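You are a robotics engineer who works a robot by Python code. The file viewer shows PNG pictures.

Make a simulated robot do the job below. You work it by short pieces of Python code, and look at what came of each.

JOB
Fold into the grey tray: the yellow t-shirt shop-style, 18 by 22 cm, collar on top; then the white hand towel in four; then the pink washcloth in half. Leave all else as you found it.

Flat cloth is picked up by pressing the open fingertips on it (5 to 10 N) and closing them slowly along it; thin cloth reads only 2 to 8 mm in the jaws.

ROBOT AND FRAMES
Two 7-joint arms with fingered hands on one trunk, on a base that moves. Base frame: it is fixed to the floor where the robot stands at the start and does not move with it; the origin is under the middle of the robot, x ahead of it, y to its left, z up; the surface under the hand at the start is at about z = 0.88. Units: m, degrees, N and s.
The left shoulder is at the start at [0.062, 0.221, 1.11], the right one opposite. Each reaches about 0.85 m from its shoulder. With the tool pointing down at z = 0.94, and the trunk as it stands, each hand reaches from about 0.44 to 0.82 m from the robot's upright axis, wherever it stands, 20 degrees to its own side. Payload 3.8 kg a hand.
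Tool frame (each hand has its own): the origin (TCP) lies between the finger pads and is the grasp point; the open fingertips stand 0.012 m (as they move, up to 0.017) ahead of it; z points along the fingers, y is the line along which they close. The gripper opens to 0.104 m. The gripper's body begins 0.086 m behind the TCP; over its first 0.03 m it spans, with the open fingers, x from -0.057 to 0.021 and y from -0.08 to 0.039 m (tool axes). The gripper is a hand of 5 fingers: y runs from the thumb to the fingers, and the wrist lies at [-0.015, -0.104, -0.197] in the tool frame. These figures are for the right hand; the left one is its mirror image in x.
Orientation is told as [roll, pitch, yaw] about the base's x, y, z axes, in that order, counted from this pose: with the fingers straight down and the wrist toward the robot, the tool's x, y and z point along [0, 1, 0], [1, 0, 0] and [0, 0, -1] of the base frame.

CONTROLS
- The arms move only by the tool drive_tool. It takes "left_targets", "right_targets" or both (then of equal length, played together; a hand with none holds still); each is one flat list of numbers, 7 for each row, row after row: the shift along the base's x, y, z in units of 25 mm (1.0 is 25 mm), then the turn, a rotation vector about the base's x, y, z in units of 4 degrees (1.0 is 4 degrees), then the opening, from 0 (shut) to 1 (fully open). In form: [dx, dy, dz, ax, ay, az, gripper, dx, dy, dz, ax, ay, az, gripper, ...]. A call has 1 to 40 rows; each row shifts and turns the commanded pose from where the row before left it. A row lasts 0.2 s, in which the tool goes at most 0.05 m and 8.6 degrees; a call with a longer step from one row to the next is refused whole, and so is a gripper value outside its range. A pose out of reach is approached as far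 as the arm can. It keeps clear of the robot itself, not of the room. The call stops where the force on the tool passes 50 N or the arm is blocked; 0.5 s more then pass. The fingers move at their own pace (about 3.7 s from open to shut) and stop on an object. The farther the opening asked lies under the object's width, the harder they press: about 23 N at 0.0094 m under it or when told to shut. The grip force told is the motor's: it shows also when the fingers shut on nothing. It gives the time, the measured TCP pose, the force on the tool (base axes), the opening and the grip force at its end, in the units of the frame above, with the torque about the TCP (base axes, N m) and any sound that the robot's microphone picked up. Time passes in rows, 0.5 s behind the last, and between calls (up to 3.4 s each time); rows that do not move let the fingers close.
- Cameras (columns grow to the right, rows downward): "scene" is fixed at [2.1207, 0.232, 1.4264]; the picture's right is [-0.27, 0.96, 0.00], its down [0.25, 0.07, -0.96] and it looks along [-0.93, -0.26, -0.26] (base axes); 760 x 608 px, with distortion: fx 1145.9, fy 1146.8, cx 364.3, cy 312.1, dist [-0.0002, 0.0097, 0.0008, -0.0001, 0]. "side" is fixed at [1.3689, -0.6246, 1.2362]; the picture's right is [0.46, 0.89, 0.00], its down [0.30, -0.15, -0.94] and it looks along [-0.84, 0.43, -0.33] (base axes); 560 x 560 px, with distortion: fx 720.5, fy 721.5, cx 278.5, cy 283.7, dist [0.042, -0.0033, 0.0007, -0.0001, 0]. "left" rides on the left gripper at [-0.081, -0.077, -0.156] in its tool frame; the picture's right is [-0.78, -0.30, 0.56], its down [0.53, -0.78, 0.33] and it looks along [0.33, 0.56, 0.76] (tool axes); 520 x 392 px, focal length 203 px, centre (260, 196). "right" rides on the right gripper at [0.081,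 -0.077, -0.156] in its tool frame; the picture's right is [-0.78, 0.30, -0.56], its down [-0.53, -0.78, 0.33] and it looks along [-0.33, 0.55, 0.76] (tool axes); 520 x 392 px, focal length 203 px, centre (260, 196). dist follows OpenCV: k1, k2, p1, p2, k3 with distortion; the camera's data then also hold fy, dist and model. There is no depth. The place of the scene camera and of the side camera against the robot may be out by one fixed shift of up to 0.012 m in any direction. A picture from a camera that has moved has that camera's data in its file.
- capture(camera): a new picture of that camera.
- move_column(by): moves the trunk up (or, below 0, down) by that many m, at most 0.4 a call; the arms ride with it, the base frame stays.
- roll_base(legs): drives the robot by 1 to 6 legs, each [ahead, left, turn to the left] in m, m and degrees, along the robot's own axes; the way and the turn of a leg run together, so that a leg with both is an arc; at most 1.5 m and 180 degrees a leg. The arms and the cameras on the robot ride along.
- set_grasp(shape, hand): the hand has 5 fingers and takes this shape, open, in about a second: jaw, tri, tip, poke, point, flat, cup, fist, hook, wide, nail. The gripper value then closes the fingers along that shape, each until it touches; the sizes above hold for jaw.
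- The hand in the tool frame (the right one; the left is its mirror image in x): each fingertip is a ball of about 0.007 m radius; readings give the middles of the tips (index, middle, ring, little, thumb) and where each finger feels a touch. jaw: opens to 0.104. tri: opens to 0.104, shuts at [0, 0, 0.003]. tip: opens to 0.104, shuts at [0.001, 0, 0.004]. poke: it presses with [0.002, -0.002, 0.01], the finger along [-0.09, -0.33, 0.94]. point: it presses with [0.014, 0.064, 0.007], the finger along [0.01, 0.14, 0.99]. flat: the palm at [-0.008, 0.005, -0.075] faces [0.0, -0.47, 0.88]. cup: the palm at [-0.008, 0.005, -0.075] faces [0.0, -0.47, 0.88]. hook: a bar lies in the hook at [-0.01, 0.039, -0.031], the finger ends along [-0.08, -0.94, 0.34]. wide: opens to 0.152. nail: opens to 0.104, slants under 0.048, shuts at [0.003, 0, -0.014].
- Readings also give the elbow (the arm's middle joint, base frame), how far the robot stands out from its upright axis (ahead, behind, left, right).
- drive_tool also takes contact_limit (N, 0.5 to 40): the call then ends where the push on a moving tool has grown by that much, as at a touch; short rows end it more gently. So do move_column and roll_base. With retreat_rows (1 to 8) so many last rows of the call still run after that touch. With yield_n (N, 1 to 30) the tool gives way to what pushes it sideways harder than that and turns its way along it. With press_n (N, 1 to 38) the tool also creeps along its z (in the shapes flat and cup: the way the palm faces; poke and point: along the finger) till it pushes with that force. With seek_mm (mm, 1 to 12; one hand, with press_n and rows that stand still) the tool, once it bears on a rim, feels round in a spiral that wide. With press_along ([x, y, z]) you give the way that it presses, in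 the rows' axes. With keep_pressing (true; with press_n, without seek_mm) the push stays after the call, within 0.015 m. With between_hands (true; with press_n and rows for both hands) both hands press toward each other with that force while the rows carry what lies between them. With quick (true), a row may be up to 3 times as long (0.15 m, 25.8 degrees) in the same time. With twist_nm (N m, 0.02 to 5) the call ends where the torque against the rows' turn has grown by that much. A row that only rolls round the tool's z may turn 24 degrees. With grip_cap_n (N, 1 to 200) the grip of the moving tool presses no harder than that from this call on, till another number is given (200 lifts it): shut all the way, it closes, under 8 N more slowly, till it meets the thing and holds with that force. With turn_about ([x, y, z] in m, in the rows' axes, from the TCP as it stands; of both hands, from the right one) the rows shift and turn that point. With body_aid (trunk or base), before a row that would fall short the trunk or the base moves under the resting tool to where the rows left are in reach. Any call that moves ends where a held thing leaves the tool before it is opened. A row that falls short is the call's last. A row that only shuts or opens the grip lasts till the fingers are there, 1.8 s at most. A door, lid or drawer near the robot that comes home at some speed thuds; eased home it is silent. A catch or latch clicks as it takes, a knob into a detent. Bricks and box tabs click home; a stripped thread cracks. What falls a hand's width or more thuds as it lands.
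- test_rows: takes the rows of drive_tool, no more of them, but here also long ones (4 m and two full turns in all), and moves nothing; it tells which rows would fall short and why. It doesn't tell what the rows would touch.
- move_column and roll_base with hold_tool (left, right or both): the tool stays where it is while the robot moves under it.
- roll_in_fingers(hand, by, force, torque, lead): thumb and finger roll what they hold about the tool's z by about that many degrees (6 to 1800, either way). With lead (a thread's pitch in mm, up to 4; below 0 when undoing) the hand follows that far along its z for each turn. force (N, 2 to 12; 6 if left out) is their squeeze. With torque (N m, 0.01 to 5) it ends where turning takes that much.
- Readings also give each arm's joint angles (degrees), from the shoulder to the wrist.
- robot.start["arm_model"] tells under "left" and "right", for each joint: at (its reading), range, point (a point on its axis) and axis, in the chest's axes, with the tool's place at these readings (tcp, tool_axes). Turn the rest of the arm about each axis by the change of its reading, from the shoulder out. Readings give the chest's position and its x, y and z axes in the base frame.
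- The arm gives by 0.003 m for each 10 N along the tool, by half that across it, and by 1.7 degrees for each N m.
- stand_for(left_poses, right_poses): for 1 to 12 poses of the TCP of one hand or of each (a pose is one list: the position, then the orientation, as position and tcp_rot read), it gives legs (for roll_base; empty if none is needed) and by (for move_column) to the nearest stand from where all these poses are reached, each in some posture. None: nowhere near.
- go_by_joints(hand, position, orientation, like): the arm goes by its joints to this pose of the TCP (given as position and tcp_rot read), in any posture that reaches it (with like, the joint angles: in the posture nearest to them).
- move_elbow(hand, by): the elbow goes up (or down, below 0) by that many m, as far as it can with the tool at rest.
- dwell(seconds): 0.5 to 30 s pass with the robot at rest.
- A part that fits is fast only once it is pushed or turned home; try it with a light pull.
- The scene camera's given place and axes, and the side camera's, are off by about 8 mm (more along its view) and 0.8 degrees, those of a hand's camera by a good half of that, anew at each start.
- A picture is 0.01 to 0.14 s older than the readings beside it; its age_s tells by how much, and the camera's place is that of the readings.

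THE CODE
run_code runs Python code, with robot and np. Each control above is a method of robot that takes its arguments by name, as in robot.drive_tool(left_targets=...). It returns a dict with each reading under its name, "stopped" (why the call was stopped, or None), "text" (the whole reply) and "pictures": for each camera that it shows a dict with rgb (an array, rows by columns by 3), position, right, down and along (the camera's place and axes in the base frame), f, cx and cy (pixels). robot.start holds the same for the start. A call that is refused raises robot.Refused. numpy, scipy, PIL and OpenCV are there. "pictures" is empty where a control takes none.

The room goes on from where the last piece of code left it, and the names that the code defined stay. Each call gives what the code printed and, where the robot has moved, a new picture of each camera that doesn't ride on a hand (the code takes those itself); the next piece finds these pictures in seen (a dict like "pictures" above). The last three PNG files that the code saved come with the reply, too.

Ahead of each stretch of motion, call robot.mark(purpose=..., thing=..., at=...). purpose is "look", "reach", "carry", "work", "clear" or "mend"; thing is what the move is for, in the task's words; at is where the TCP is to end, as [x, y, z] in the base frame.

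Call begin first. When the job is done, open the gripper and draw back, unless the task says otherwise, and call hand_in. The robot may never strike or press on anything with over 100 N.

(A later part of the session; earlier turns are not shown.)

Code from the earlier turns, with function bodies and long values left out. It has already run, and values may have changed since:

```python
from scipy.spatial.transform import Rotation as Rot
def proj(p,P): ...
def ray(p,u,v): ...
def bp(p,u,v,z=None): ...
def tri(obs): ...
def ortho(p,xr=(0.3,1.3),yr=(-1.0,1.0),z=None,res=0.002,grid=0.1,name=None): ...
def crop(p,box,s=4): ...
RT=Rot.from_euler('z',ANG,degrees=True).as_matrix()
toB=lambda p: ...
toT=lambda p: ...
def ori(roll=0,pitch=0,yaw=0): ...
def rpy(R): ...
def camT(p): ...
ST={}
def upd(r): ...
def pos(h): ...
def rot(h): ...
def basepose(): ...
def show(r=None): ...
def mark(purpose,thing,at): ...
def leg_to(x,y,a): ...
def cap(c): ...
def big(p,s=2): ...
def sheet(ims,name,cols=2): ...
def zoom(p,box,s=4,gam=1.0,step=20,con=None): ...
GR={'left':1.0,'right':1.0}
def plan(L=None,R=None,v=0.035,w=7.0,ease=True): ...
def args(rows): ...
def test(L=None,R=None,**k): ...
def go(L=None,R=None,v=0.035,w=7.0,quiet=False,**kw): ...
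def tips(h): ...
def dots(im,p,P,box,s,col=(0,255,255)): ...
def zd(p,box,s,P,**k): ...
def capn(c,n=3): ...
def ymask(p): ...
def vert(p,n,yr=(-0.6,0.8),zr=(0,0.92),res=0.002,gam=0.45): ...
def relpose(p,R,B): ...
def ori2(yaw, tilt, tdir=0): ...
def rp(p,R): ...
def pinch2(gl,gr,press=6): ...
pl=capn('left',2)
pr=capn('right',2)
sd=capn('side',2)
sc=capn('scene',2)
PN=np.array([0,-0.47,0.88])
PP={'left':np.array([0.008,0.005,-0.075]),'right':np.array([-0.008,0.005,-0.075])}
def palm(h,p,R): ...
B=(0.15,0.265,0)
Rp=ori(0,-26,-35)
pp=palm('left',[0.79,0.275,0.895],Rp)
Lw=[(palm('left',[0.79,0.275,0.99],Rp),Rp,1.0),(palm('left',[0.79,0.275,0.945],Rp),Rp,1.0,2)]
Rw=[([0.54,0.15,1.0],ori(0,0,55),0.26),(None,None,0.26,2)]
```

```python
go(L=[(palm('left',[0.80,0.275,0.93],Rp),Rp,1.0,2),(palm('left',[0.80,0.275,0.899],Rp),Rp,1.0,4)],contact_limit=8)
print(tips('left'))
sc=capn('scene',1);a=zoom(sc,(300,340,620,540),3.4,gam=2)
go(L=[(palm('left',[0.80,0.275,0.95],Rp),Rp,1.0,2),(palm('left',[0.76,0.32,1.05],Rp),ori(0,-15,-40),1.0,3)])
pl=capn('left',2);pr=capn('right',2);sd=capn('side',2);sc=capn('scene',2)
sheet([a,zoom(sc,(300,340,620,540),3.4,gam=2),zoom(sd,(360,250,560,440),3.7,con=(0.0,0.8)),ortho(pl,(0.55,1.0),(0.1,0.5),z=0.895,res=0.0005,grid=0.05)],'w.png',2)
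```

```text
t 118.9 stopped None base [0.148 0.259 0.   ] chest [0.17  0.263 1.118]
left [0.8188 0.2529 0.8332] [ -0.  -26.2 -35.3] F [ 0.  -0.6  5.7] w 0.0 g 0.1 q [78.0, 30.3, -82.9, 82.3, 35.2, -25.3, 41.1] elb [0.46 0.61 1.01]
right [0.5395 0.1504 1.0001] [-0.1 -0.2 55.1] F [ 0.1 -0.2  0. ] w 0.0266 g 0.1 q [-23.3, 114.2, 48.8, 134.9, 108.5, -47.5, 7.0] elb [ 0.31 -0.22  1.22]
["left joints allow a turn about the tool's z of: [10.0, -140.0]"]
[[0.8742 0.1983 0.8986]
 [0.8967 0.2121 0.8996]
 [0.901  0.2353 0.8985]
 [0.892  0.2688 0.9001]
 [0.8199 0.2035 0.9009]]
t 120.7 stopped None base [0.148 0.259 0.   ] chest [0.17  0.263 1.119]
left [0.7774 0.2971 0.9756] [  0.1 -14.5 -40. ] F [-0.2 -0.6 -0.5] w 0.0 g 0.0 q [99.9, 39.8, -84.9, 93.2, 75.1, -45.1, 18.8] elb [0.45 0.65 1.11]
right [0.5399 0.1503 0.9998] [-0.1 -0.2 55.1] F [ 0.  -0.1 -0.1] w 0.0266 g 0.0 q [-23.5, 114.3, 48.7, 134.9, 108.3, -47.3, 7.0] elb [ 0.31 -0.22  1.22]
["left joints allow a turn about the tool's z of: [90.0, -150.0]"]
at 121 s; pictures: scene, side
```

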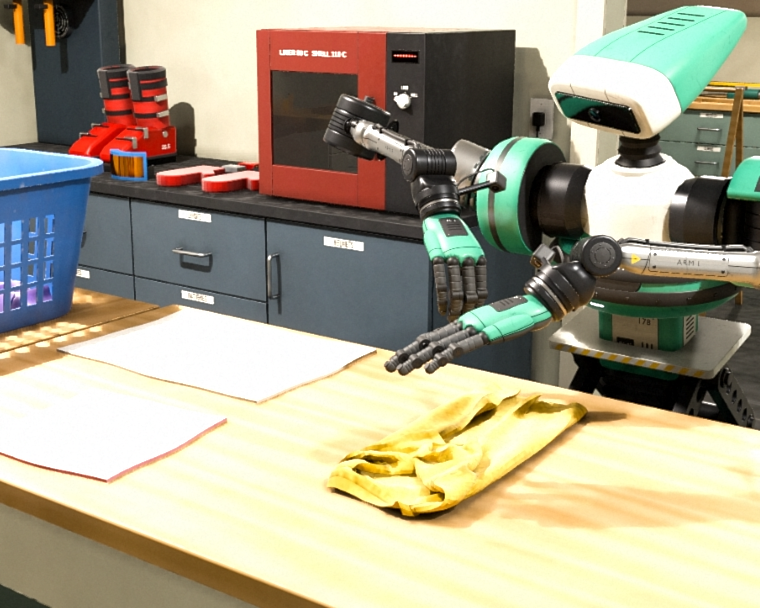

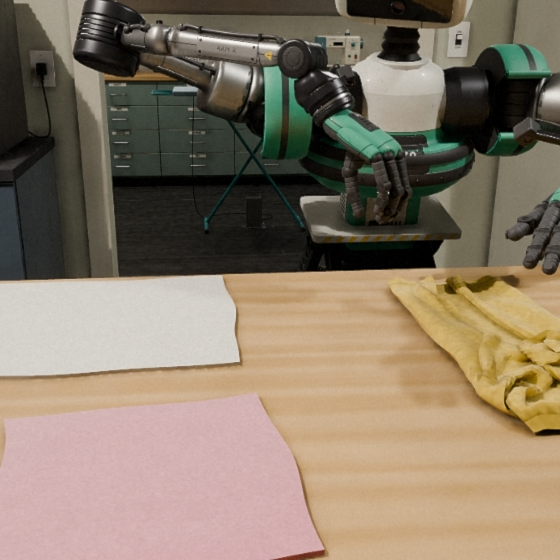

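View /workdir/runs/start0/w.png

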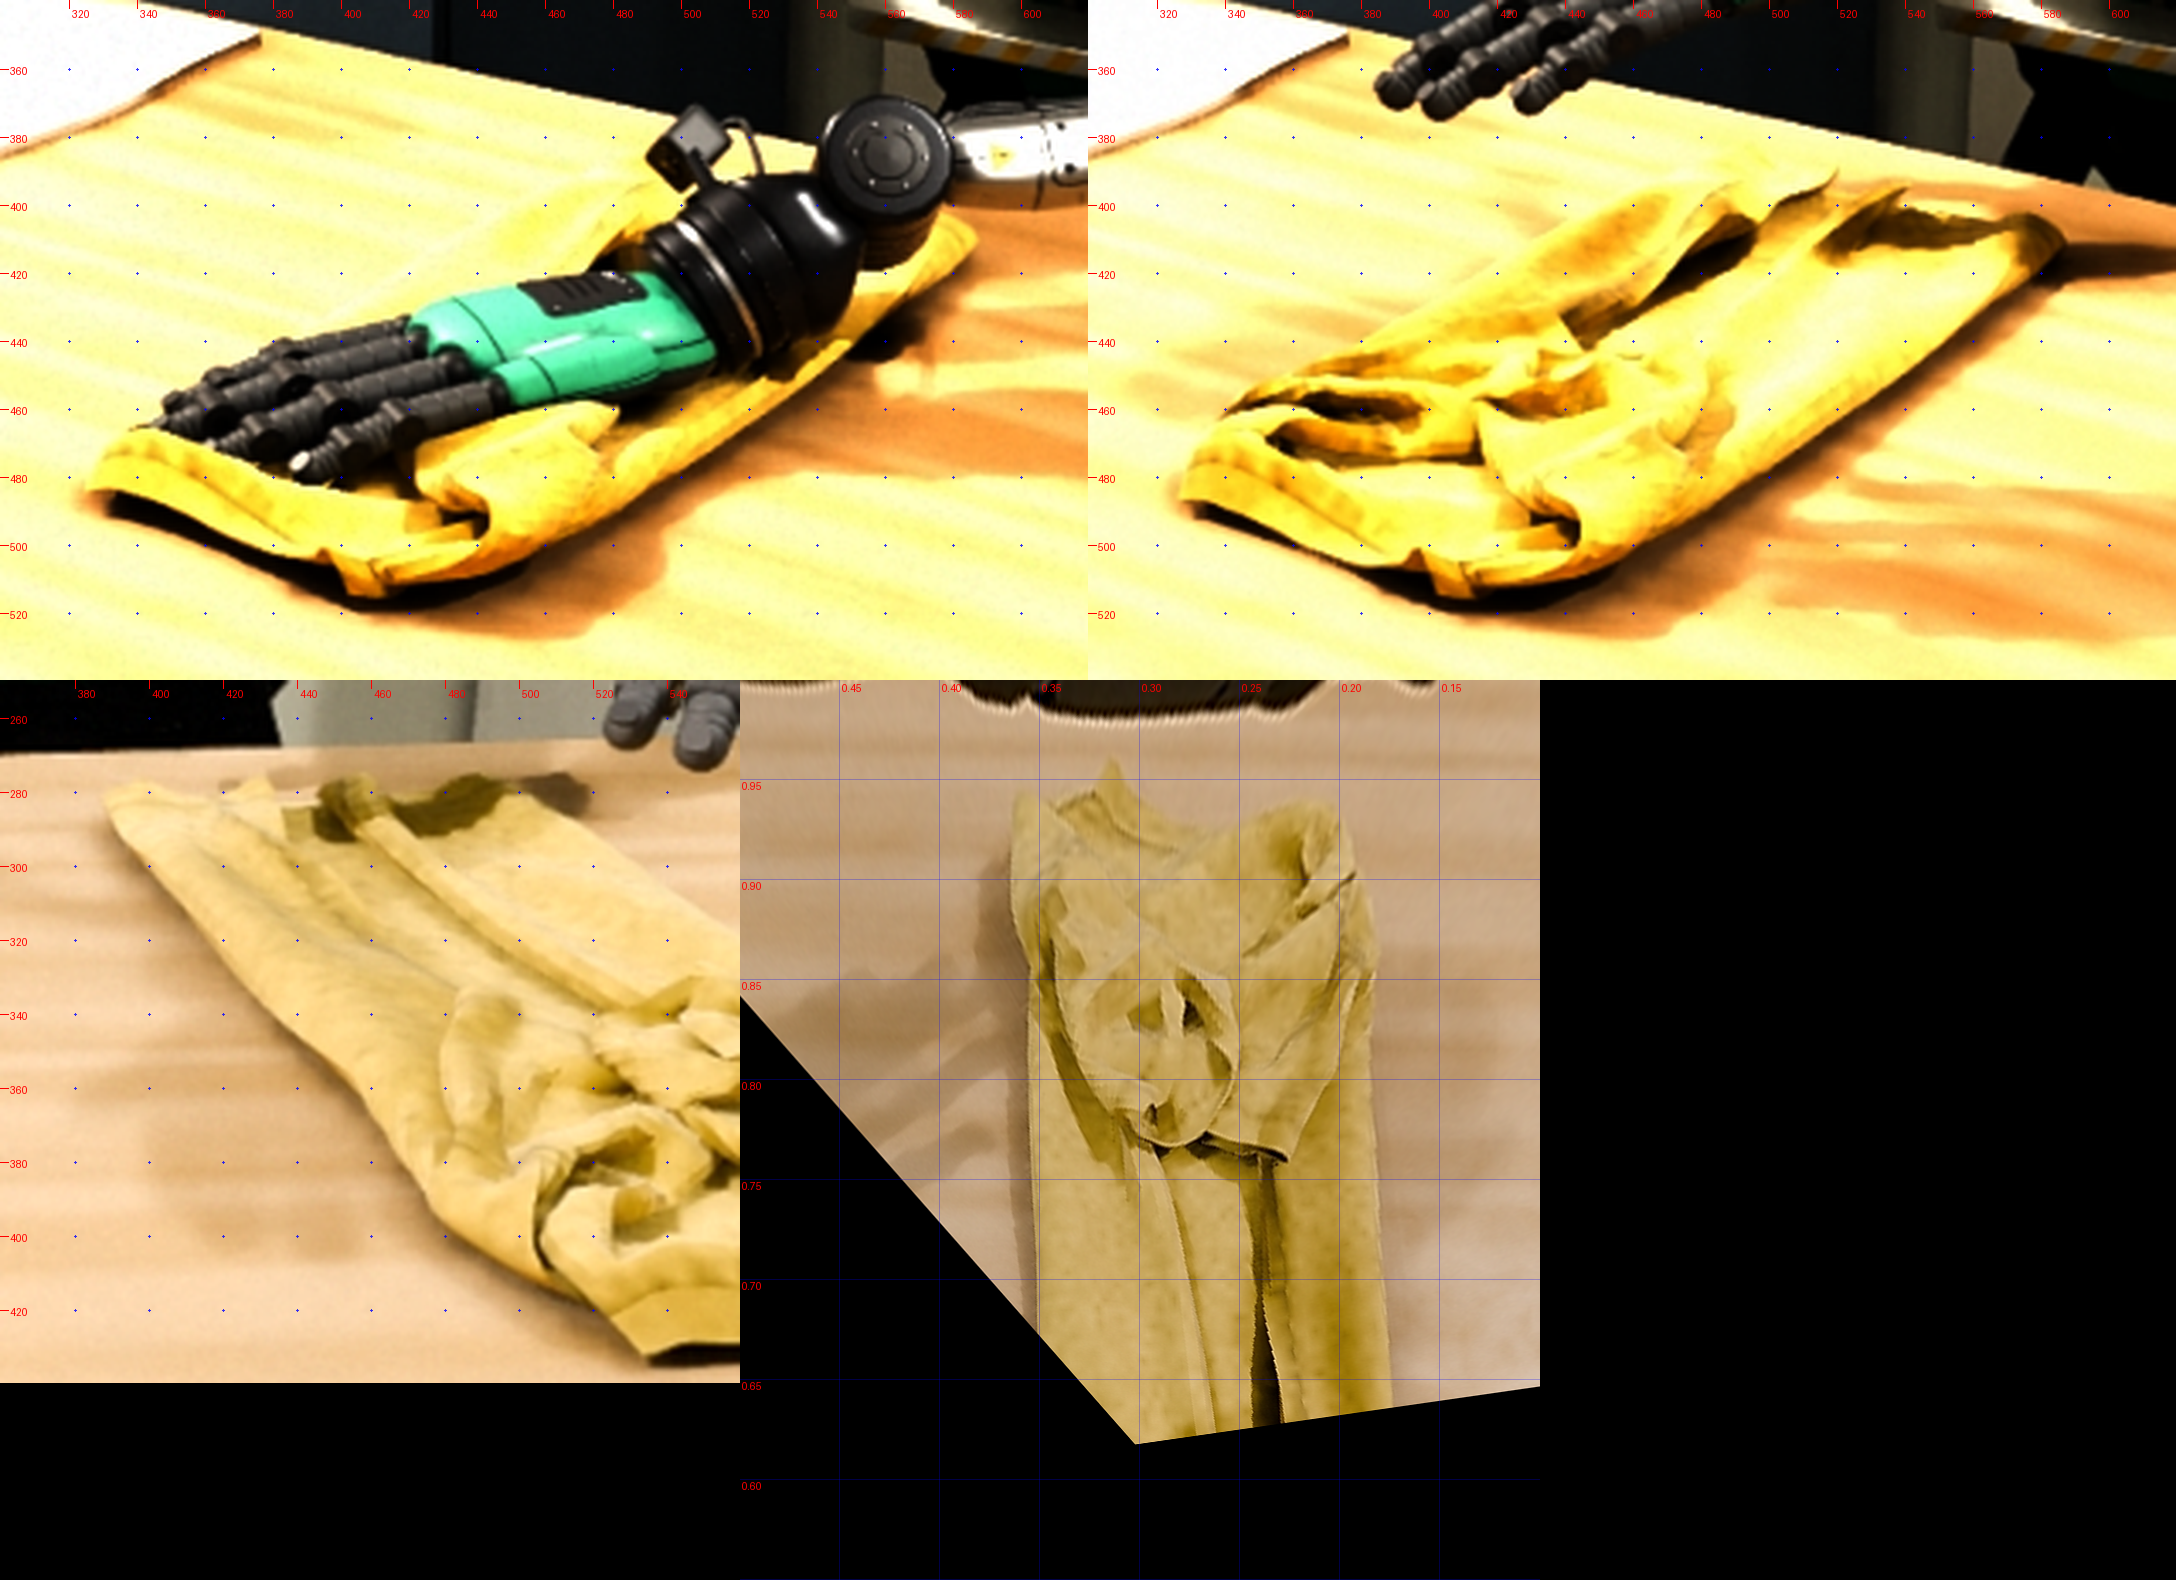

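```python
mark('reach','yellow t-shirt',[0.54,0.33,0.895])
upd(robot.set_grasp(shape='jaw',hand='left')); GR['left']=1.0
RL=ori(0,0,-38);RR=ori(0,0,38)
Lw=[([0.54,0.335,0.965],RL,0.26,8)];Rw=[([0.54,0.195,0.965],RR,0.26,8)]
test(L=Lw+[([0.54,0.33,0.893],RL,0.26),([0.62,0.33,1.02],RL,0),([0.76,0.33,1.07],RL,0)],R=Rw+[([0.54,0.197,0.893],RR,0.26),([0.62,0.197,1.02],RR,0),([0.76,0.197,1.07],RR,0)])
B=(0.22,0.26,0)
test(L=[rp([0.83,0.335,1.04],RL),rp([0.905,0.335,0.895],RL)],R=[rp([0.83,0.2,1.04],RR),rp([0.905,0.2,0.895],RR)])
go(L=Lw,R=Rw)
pl=capn('left',2);pr=capn('right',2)
sheet([ortho(pl,(0.45,0.7),(0.12,0.42),z=0.892,res=0.0004,grid=0.05),ortho(pr,(0.45,0.7),(0.12,0.42),z=0.892,res=0.0004,grid=0.05)],'x.png',2)
```

```text
21 rows: every row is in reach
left fingertips at the last pose, as now bent (base frame): [[0.853, -0.011, 1.067], [0.871, -0.008, 1.067], [0.885, 0.002, 1.071], [0.897, 0.014, 1.091], [0.793, 0.082, 1.066]]
right fingertips at the last pose, as now bent (base frame): [[0.797, -0.072, 1.066], [0.803, -0.088, 1.066], [0.808, -0.104, 1.07], [0.814, -0.117, 1.082], [0.76, -0.09, 1.067]]
12 rows: right hand would fall short: row 10, 11, 12 (row 10: joint 1, 2 at its end (1 is at the shoulder); short by 0.032 m and 0.0 degrees; another posture of the arm reaches the last pose; with body_aid the robot looks for a place from which the rows are in reach)
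left fingertips at the last pose, as now bent (base frame): [[0.922, -0.032, 0.892], [0.941, -0.029, 0.892], [0.955, -0.02, 0.896], [0.967, -0.007, 0.916], [0.863, 0.06, 0.891]]
right fingertips at the last pose, as now bent (base frame): [[0.867, -0.095, 0.891], [0.873, -0.111, 0.891], [0.878, -0.127, 0.895], [0.884, -0.14, 0.907], [0.829, -0.113, 0.892]]
t 123.9 stopped None base [0.148 0.259 0.   ] chest [0.171 0.262 1.12 ]
left [0.5412 0.3344 0.9648] [ -0.1   0.  -37.8] F [ 0.5 -0.1  0.6] w 0.0269 g 0.1 q [105.4, 60.9, -84.2, 139.3, 74.0, -67.2, 45.1] elb [0.37 0.73 1.13]
right [0.5394 0.1945 0.9645] [ 0.2  0.2 38.1] F [ 0.2 -0.2 -0.2] w 0.0266 g 0.0 q [-23.9, 130.3, 45.9, 139.4, 84.8, -40.6, 51.8] elb [ 0.34 -0.17  1.27]
["left joints allow a turn about the tool's z of: [210.0, -160.0]", "right joints allow a turn about the tool's z of: [60.0, -120.0]"]
at 124 s; pictures: scene, side, x.png
```

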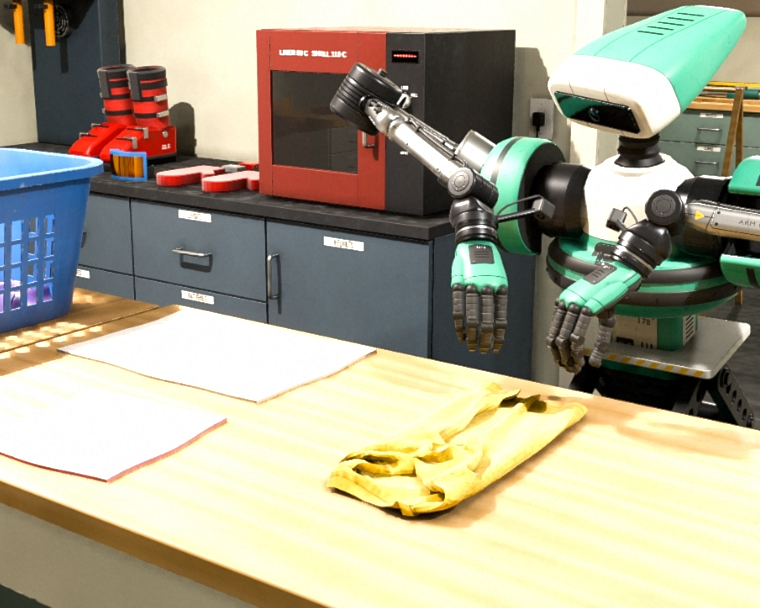

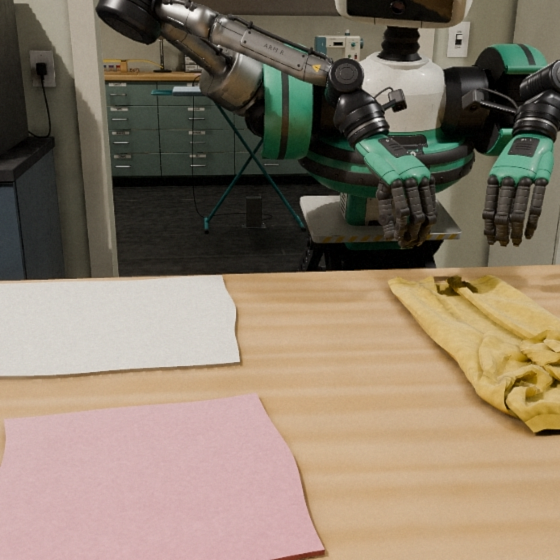

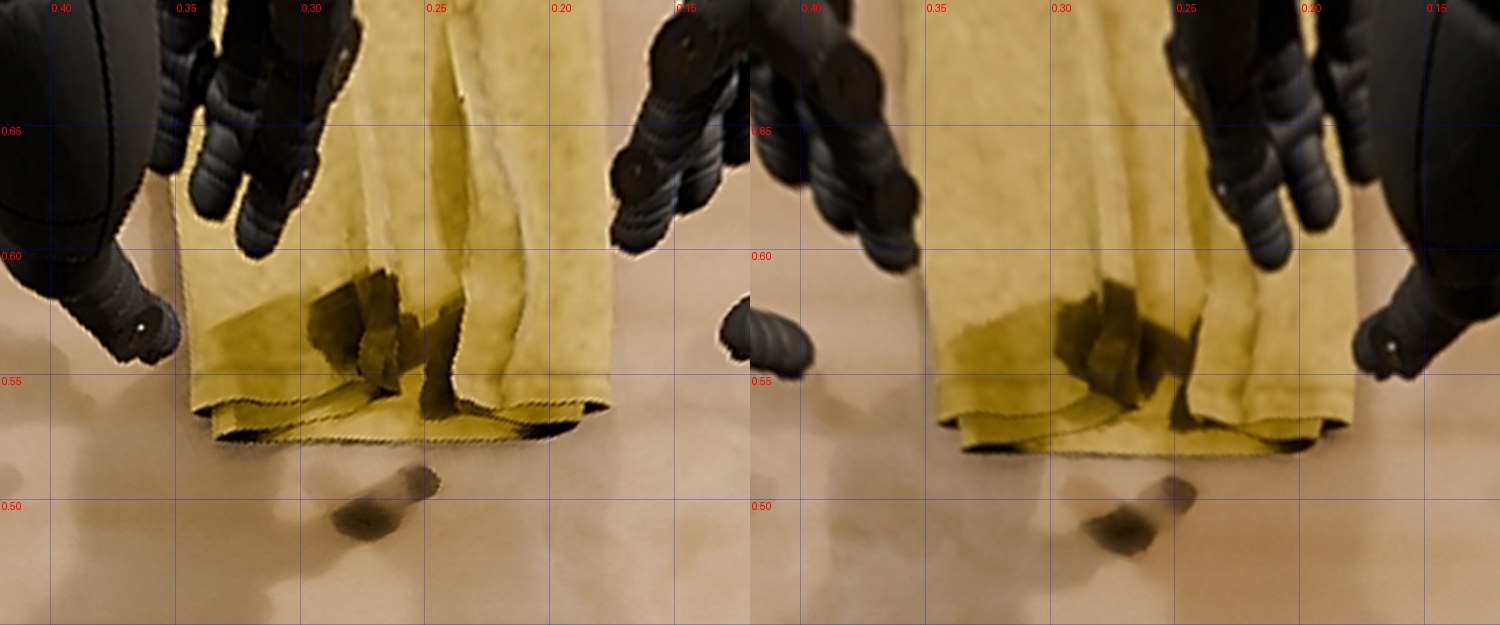

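```python
AM=robot.start['arm_model']
def fk(h,q):
    m=AM[h];M=np.eye(3);t=np.zeros(3);pts=[]
    for i in range(7):
        p=np.array(m['point'][i]);pts.append(M@p+t)
        Ri=Rot.from_rotvec(np.array(m['axis'][i])/np.linalg.norm(m['axis'][i])*np.radians(q[i]-m['at'][i])).as_matrix()
        t=M@(p-Ri@p)+t;M=M@Ri
    C=np.array(ST['chest axes']).T;c=np.array(ST['chest position'])
    f=lambda p: toT(C@p+c)
    return f(M@m['tcp']+t),RT.T@C@M@np.array(m['tool_axes']).T,[f(p) for p in pts]
q0=np.array(ST['right_joint angles']);q1=np.array(ST['left_joint angles'])
for s in np.linspace(0,1,7):
    p,R_,pts=fk('right',q0+(q1-q0)*s);print(p.round(3),rpy(R_).round(0),pts[3].round(2))
```

```text
[0.539 0.194 0.964] [ 0.  0. 38.] [ 0.34 -0.17  1.27]
[0.58  0.092 0.991] [-2. -4. 22.] [ 0.27 -0.21  1.25]
[0.586 0.038 1.   ] [ 4. -6. 11.] [ 0.23 -0.24  1.2 ]
[0.584 0.044 0.993] [11. -7.  9.] [ 0.23 -0.25  1.14]
[0.578 0.094 0.986] [15. -6. 15.] [ 0.26 -0.25  1.1 ]
[0.562 0.156 0.98 ] [12. -5. 27.] [ 0.32 -0.23  1.09]
[0.541 0.193 0.965] [ 0. -0. 38.] [ 0.38 -0.2   1.13]
at 124 s; pictures: none, as the robot has not moved
```

```python
def joints_to(h,p,R,like):
    return upd(robot.go_by_joints(hand=h,position=[float(v) for v in toB(p)],orientation=[float(v) for v in rpy(RT@R)],like=[float(v) for v in like]))
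mark('reach','yellow t-shirt',[0.541,0.199,0.895])
r=joints_to('right',[0.541,0.198,0.955],RR,q1); show()
test(L=[rp([0.83,0.335,1.04],RL),rp([0.905,0.335,0.895],RL)],R=[rp([0.83,0.2,1.04],RR),rp([0.905,0.2,0.895],RR)])
```

```text
t 128.1 stopped None base [0.148 0.259 0.   ] chest [0.171 0.263 1.119]
left [0.5405 0.3346 0.9647] [ -0.1  -0.1 -37.8] F [-0.2 -0.2  0.7] w 0.0269 g 0.1 q [105.5, 61.0, -84.1, 139.4, 74.1, -67.2, 45.2] elb [0.37 0.73 1.13]
right [0.5405 0.1973 0.9549] [-0.1  0.1 37.9] F [ 0.  -0.1  0.2] w 0.0266 g 0.0 q [100.7, 59.6, -81.4, 139.5, 70.9, -68.9, 46.2] elb [ 0.38 -0.2   1.12]
12 rows: every row is in reach
left fingertips at the last pose, as now bent (base frame): [[0.903, 0.0, 0.891], [0.918, 0.008, 0.891], [0.932, 0.017, 0.894], [0.946, 0.023, 0.907], [0.887, 0.038, 0.892]]
right fingertips at the last pose, as now bent (base frame): [[0.868, -0.094, 0.891], [0.874, -0.11, 0.891], [0.879, -0.126, 0.895], [0.885, -0.139, 0.907], [0.83, -0.112, 0.892]]
at 128 s; pictures: scene, side
```

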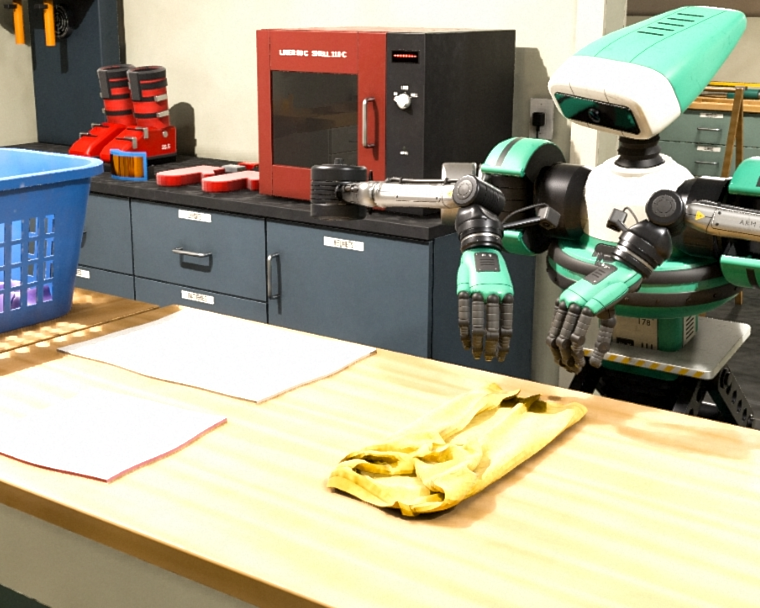

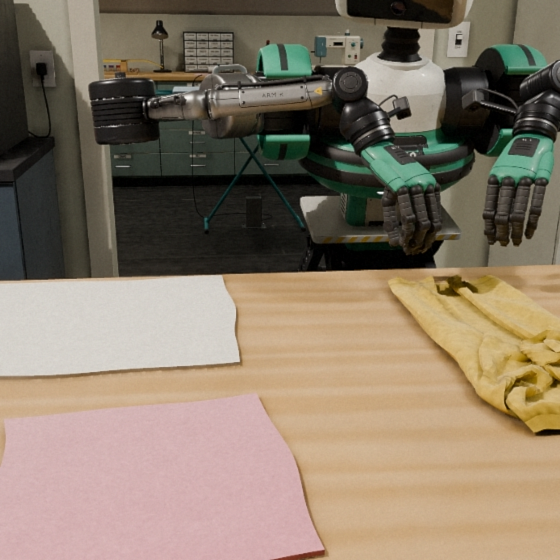

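```python
go(L=[([0.541,0.328,0.925],RL,0.26,2),([0.541,0.328,0.901],RL,0.26,2)],R=[([0.541,0.199,0.925],RR,0.26,2),([0.541,0.199,0.901],RR,0.26,2)],quiet=True)
pinch2(0.26,0.26)
mark('work','yellow t-shirt',[0.895,0.333,0.925])
arc=[(0.545,0.92),(0.57,0.965),(0.62,1.02),(0.69,1.06)]
go(L=[([x,0.328+0.008*(x-0.54)/0.36,z],None,0,2) for x,z in arc],R=[([x,0.199+0.008*(x-0.54)/0.36,z],None,0,2) for x,z in arc])
pl=capn('left',1);pr=capn('right',1);sd=capn('side',1);sc=capn('scene',1)
sheet([big(pl,1.6),big(pr,1.6),zoom(sd,(360,130,560,440),2.7,con=(0.0,0.8)),zoom(sc,(300,260,620,540),3,gam=2)],'y.png',2)
```

```text
["left joints allow a turn about the tool's z of: [220.0, -120.0]", "right joints allow a turn about the tool's z of: [120.0, -220.0]"]
t 133.0 stopped None base [0.148 0.259 0.   ] chest [0.17  0.262 1.119]
left [0.5406 0.3274 0.8976] [  0.1  -0.1 -38.2] F [ 1.7 -0.9  5.8] w 0.0049 g 23.2 q [98.1, 59.7, -91.6, 139.7, 59.4, -62.0, 48.9] elb [0.38 0.72 1.1 ]
right [0.5416 0.1998 0.8955] [-0.1 -0.5 38.3] F [-0.9  1.6  6.6] w 0.0056 g 23.4 q [92.7, 59.8, -86.8, 139.9, 57.8, -63.8, 48.1] elb [ 0.38 -0.2   1.09]
['left_mean force: [0.44, -1.2, 4.54]', 'right_mean force: [1.06, -0.09, 4.6]', "left joints allow a turn about the tool's z of: [220.0, -120.0]", "right joints allow a turn about the tool's z of: [160.0, -220.0]"]
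t 135.2 stopped None base [0.148 0.259 0.   ] chest [0.171 0.262 1.119]
left [0.6902 0.3314 1.0578] [ -0.   -0.1 -38. ] F [ 0.2 -0.2  0.3] w 0.001 g 23.2 q [110.6, 43.7, -78.9, 101.7, 87.5, -71.5, 22.4] elb [0.43 0.67 1.16]
right [0.6897 0.2019 1.0576] [ 0.1 -0.1 38.2] F [-0.  -0.2 -0.1] w 0.0003 g 23.0 q [107.3, 42.4, -74.8, 101.7, 85.0, -74.0, 23.2] elb [ 0.44 -0.13  1.15]
["left joints allow a turn about the tool's z of: [100.0, -150.0]", "right joints allow a turn about the tool's z of: [150.0, -100.0]"]
at 136 s; pictures: scene, side, y.png
```

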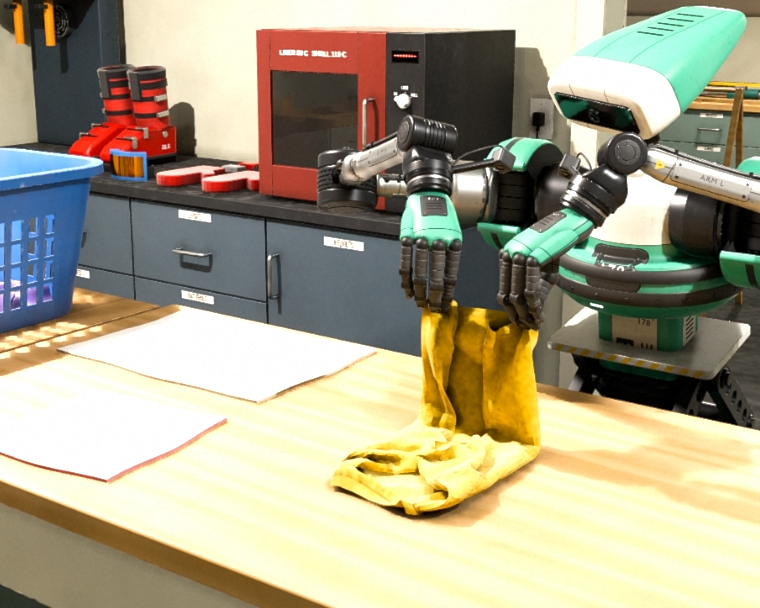

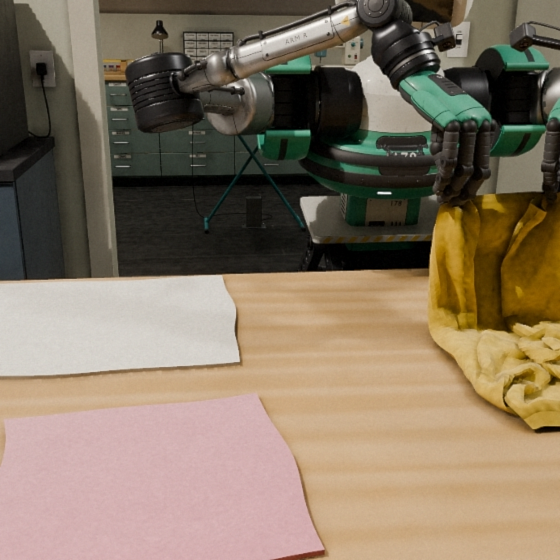

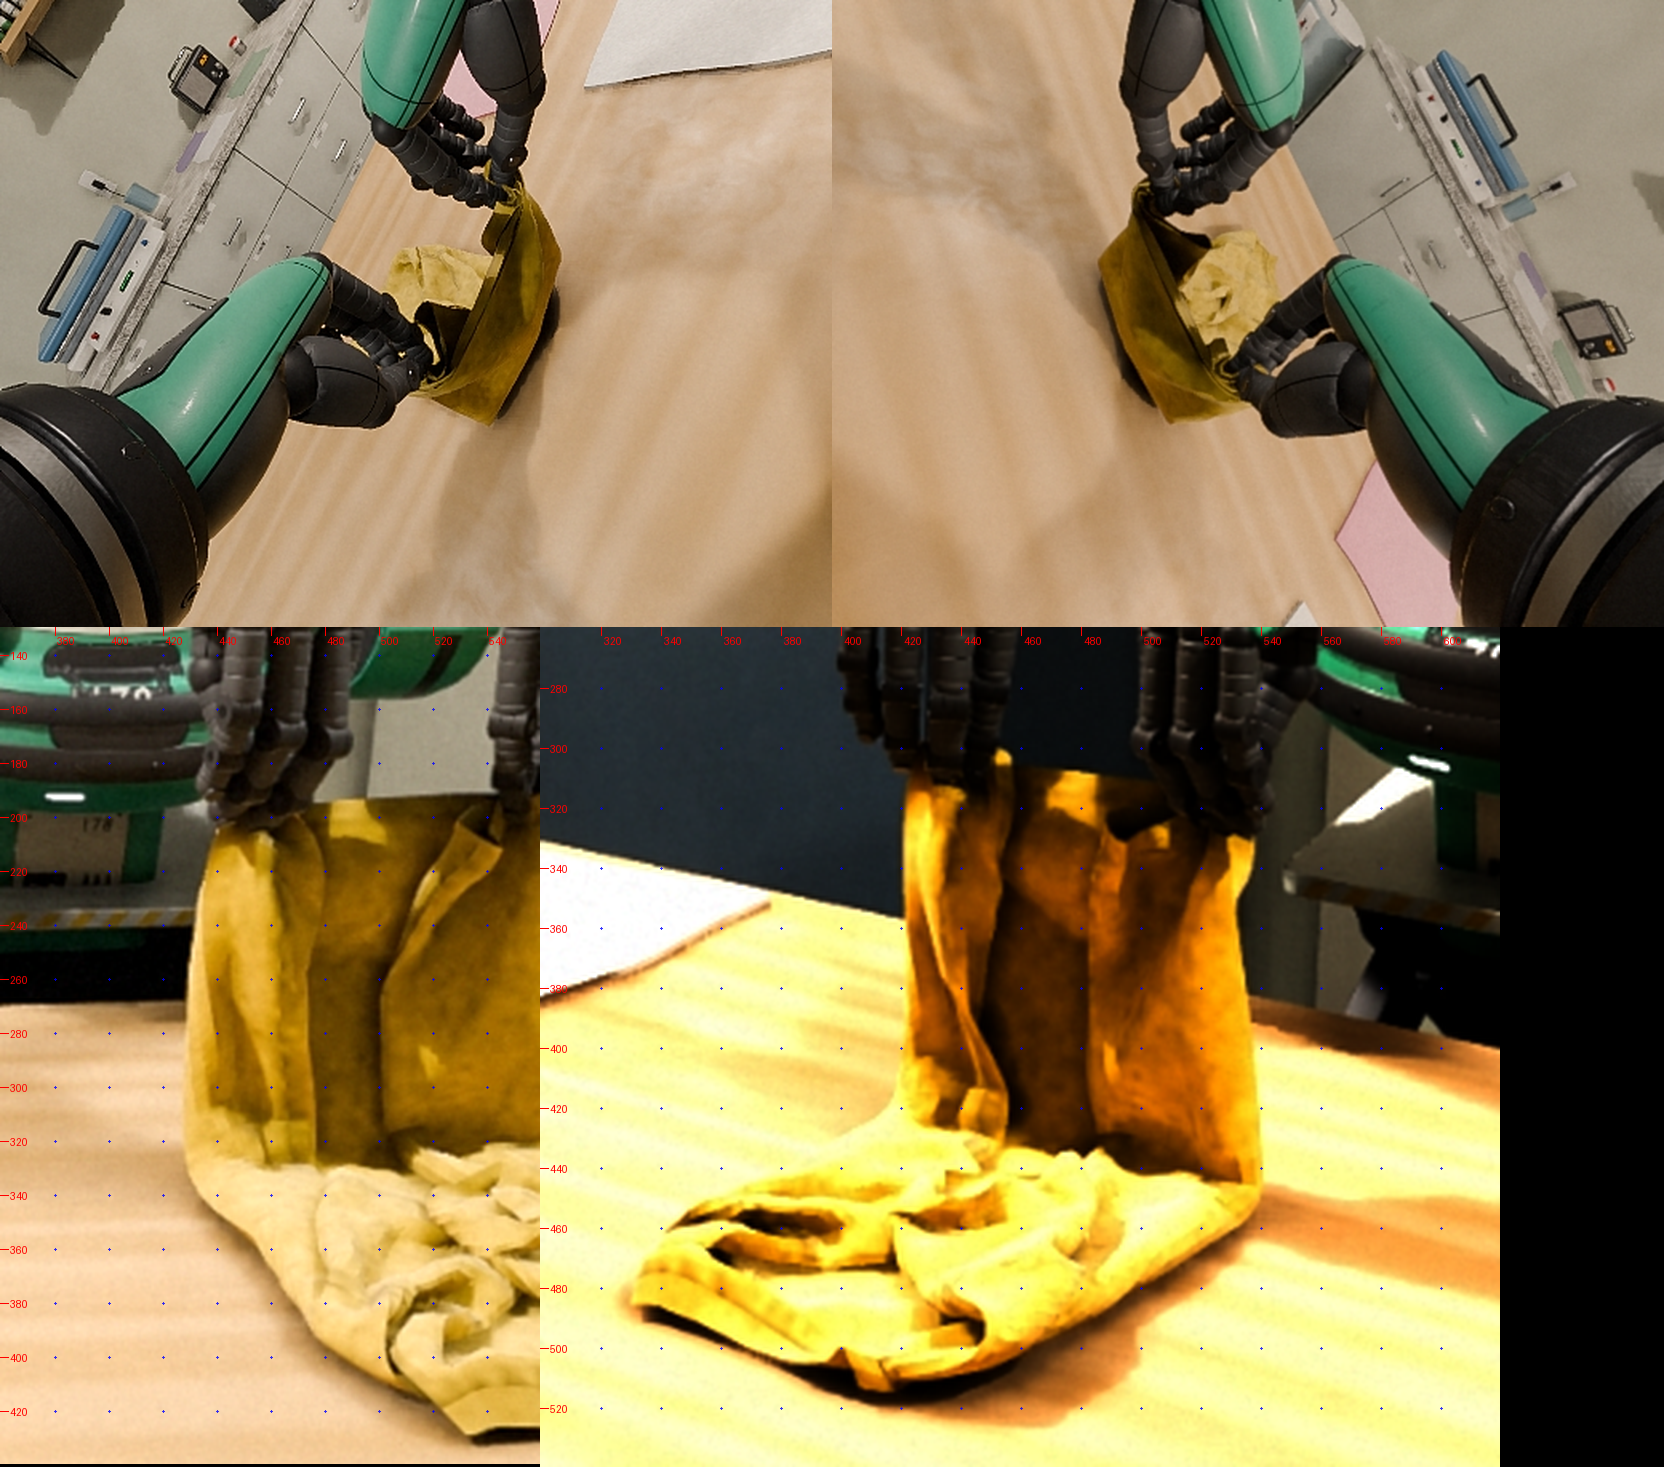

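```python
upd(robot.roll_base(legs=[[0.06,0,0]]))
arc=[(0.80,1.05),(0.85,1.005),(0.88,0.96),(0.888,0.93)]
go(L=[([x,0.337,z],RL,0,2) for x,z in arc],R=[([x,0.207,z],RR,0,2) for x,z in arc])
pl=capn('left',1);pr=capn('right',1);sd=capn('side',1);sc=capn('scene',1)
sheet([ortho(pl,(0.65,1.0),(0.1,0.45),z=0.90,res=0.0005,grid=0.05),ortho(pr,(0.65,1.0),(0.1,0.45),z=0.90,res=0.0005,grid=0.05),zoom(sd,(400,270,560,440),4,con=(0.0,0.8)),zoom(sc,(300,380,560,540),4,gam=2)],'z.png',2)
```

```text
t 144.7 stopped None base [ 0.195  0.26  -0.1  ] chest [0.215 0.263 1.119]
left [0.8882 0.3371 0.9302] [ -0.1   0.1 -38.2] F [ 0.  -0.4  0.7] w 0.001 g 22.8 q [97.2, 24.3, -81.0, 60.0, 85.9, -58.4, -3.6] elb [0.53 0.58 1.1 ]
right [0.8885 0.2068 0.9302] [ 0.  -0.1 38. ] F [ 0.2 -0.8  0. ] w 0.0003 g 23.2 q [95.6, 21.9, -77.9, 59.4, 81.9, -59.4, -1.7] elb [ 0.54 -0.04  1.1 ]
["left joints allow a turn about the tool's z of: [30.0, -100.0]", "right joints allow a turn about the tool's z of: [100.0, -30.0]", 'stops so far: 1']
at 145 s; pictures: scene, side, z.png
```

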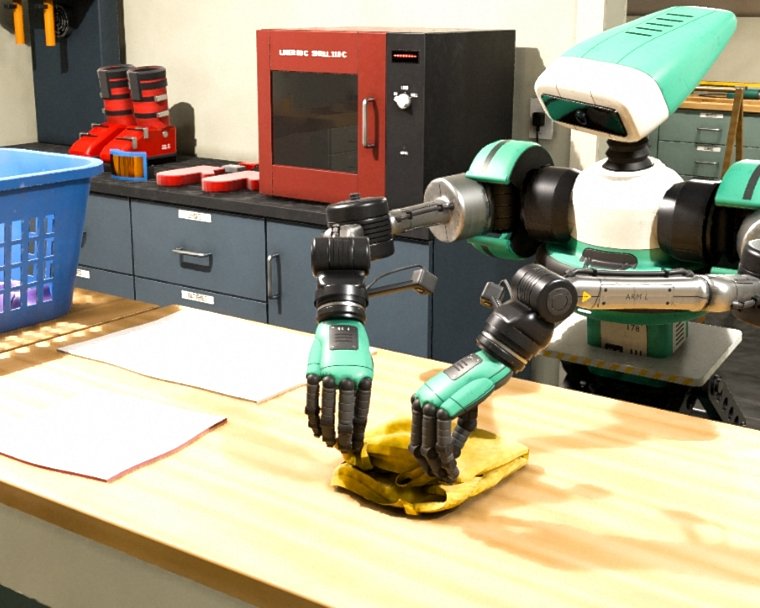

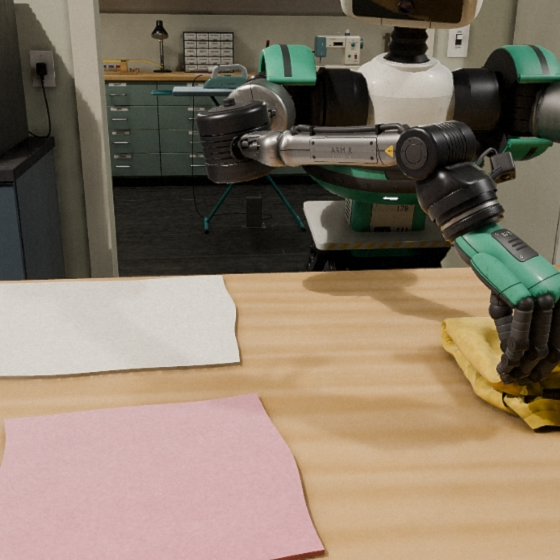

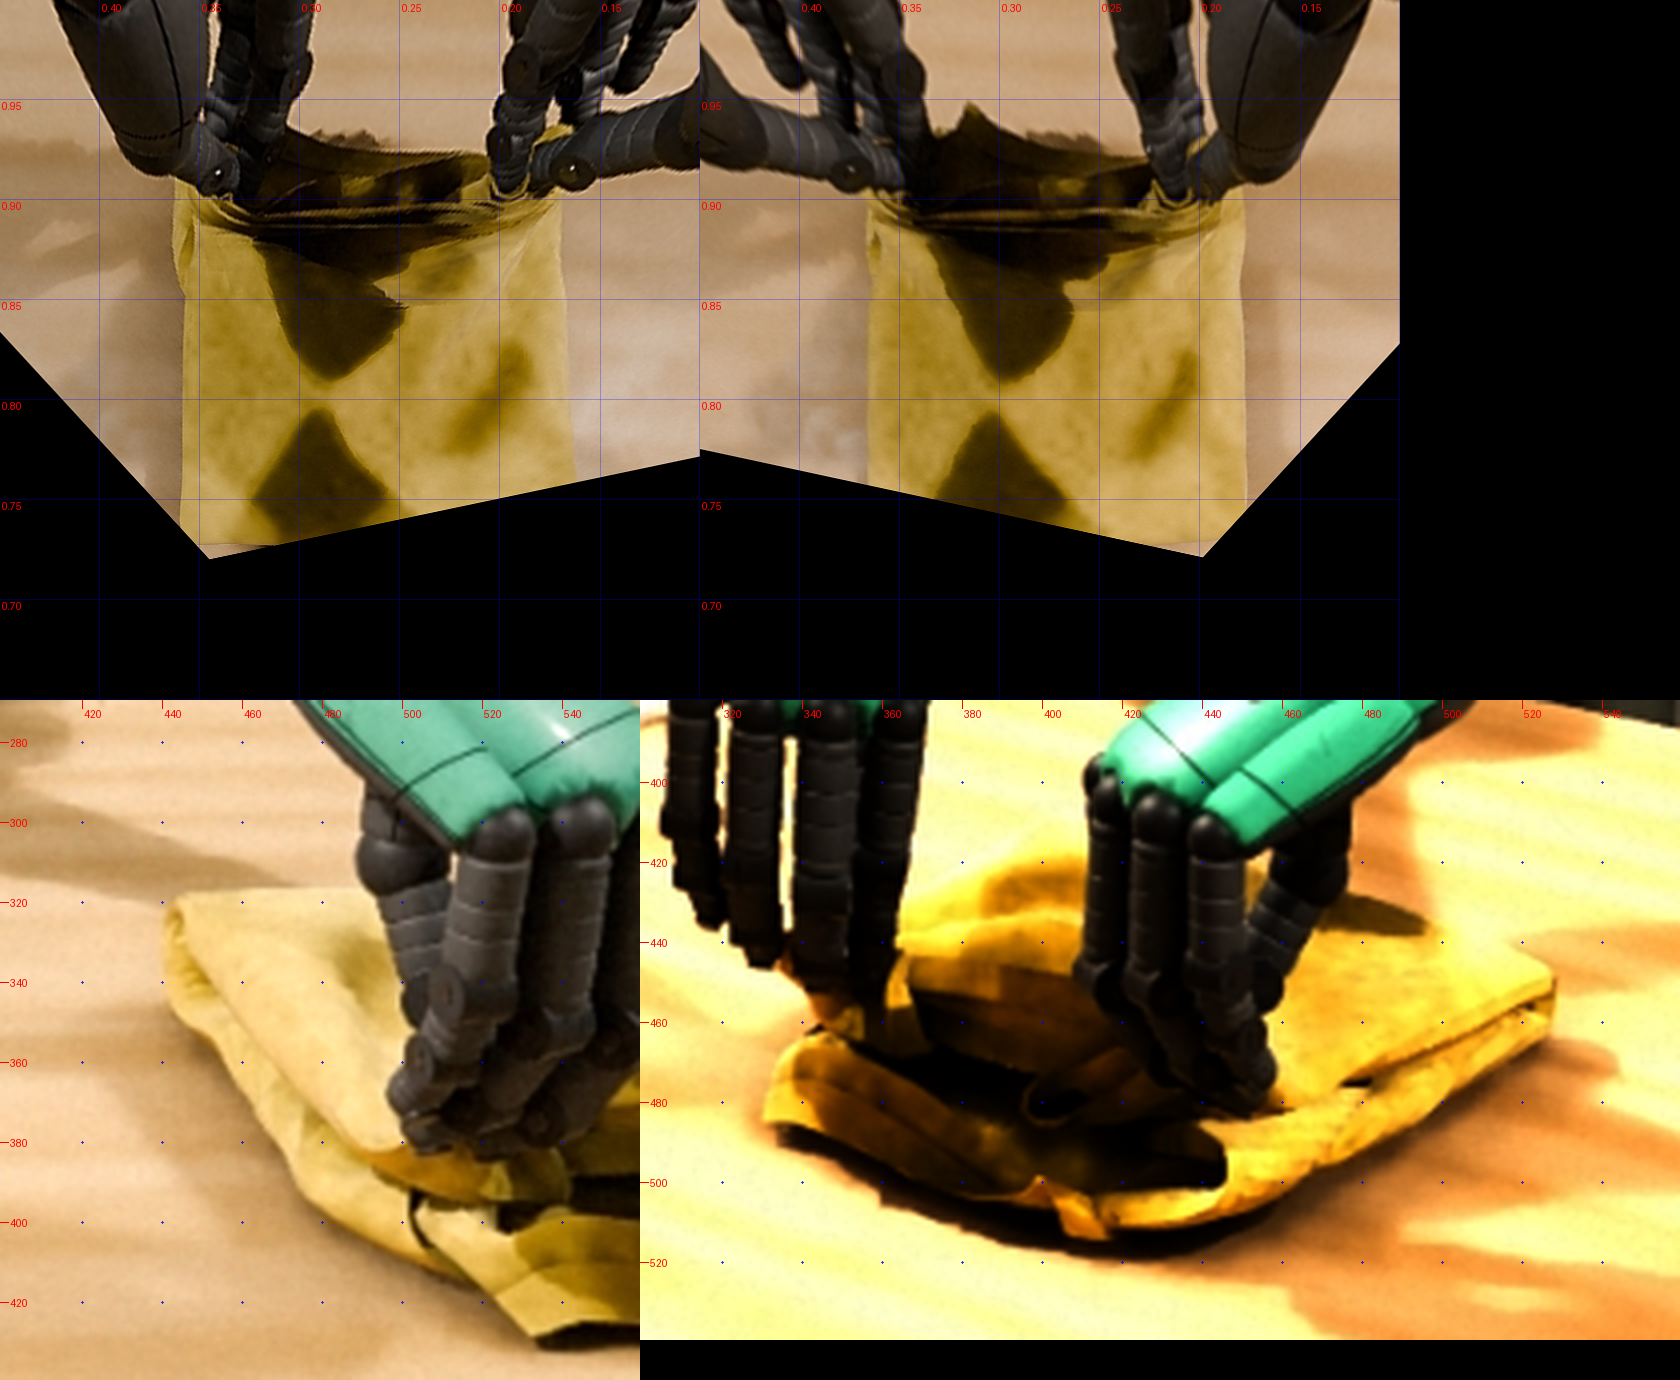

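```python
go(L=[([0.881,0.338,0.918],RL,0,2)],R=[([0.881,0.206,0.918],RR,0,2)],quiet=True)
mark('clear','yellow t-shirt',[0.72,0.335,1.0])
RL2=ori2(-30,22,-15);RR2=ori2(30,22,15)
go(L=[(None,None,0.22,1),([0.897,0.338,0.94],None,0.25,2),([0.87,0.338,0.99],None,0.3,2),([0.735,0.338,0.995],RL2,0.45,4)],
   R=[(None,None,0.22,1),([0.897,0.206,0.94],None,0.25,2),([0.87,0.204,0.99],None,0.3,2),([0.735,0.198,0.995],RR2,0.45,4)])
pl=capn('left',2);pr=capn('right',2);sd=capn('side',2);sc=capn('scene',2)
sheet([ortho(pl,(0.65,1.0),(0.1,0.45),z=0.905,res=0.0005,grid=0.05),ortho(pr,(0.65,1.0),(0.1,0.45),z=0.905,res=0.0005,grid=0.05),zoom(sd,(400,270,560,440),4,con=(0.0,0.8)),zoom(sc,(300,380,560,540),4,gam=2)],'aa.png',2)
```

```text
["left joints allow a turn about the tool's z of: [40.0, -100.0]", "right joints allow a turn about the tool's z of: [100.0, -40.0]", 'stops so far: 1']
t 152.6 stopped None base [ 0.195  0.26  -0.1  ] chest [0.215 0.263 1.12 ]
left [0.7363 0.3384 0.9942] [  6.1 -21.  -31.3] F [-0.2 -0.3 -0.5] w 0.0444 g 0.1 q [98.1, 56.7, -82.4, 124.6, 47.7, -54.7, 48.4] elb [0.44 0.71 1.11]
right [0.7356 0.1994 0.9945] [ -5.6 -20.7  31. ] F [-0.4 -0.5 -0.3] w 0.0458 g 0.0 q [94.8, 54.3, -78.7, 124.1, 46.9, -57.5, 48.4] elb [ 0.45 -0.18  1.1 ]
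["left joints allow a turn about the tool's z of: [200.0, -130.0]", "right joints allow a turn about the tool's z of: [130.0, -200.0]", 'stops so far: 1']
at 153 s; pictures: scene, side, aa.png
```

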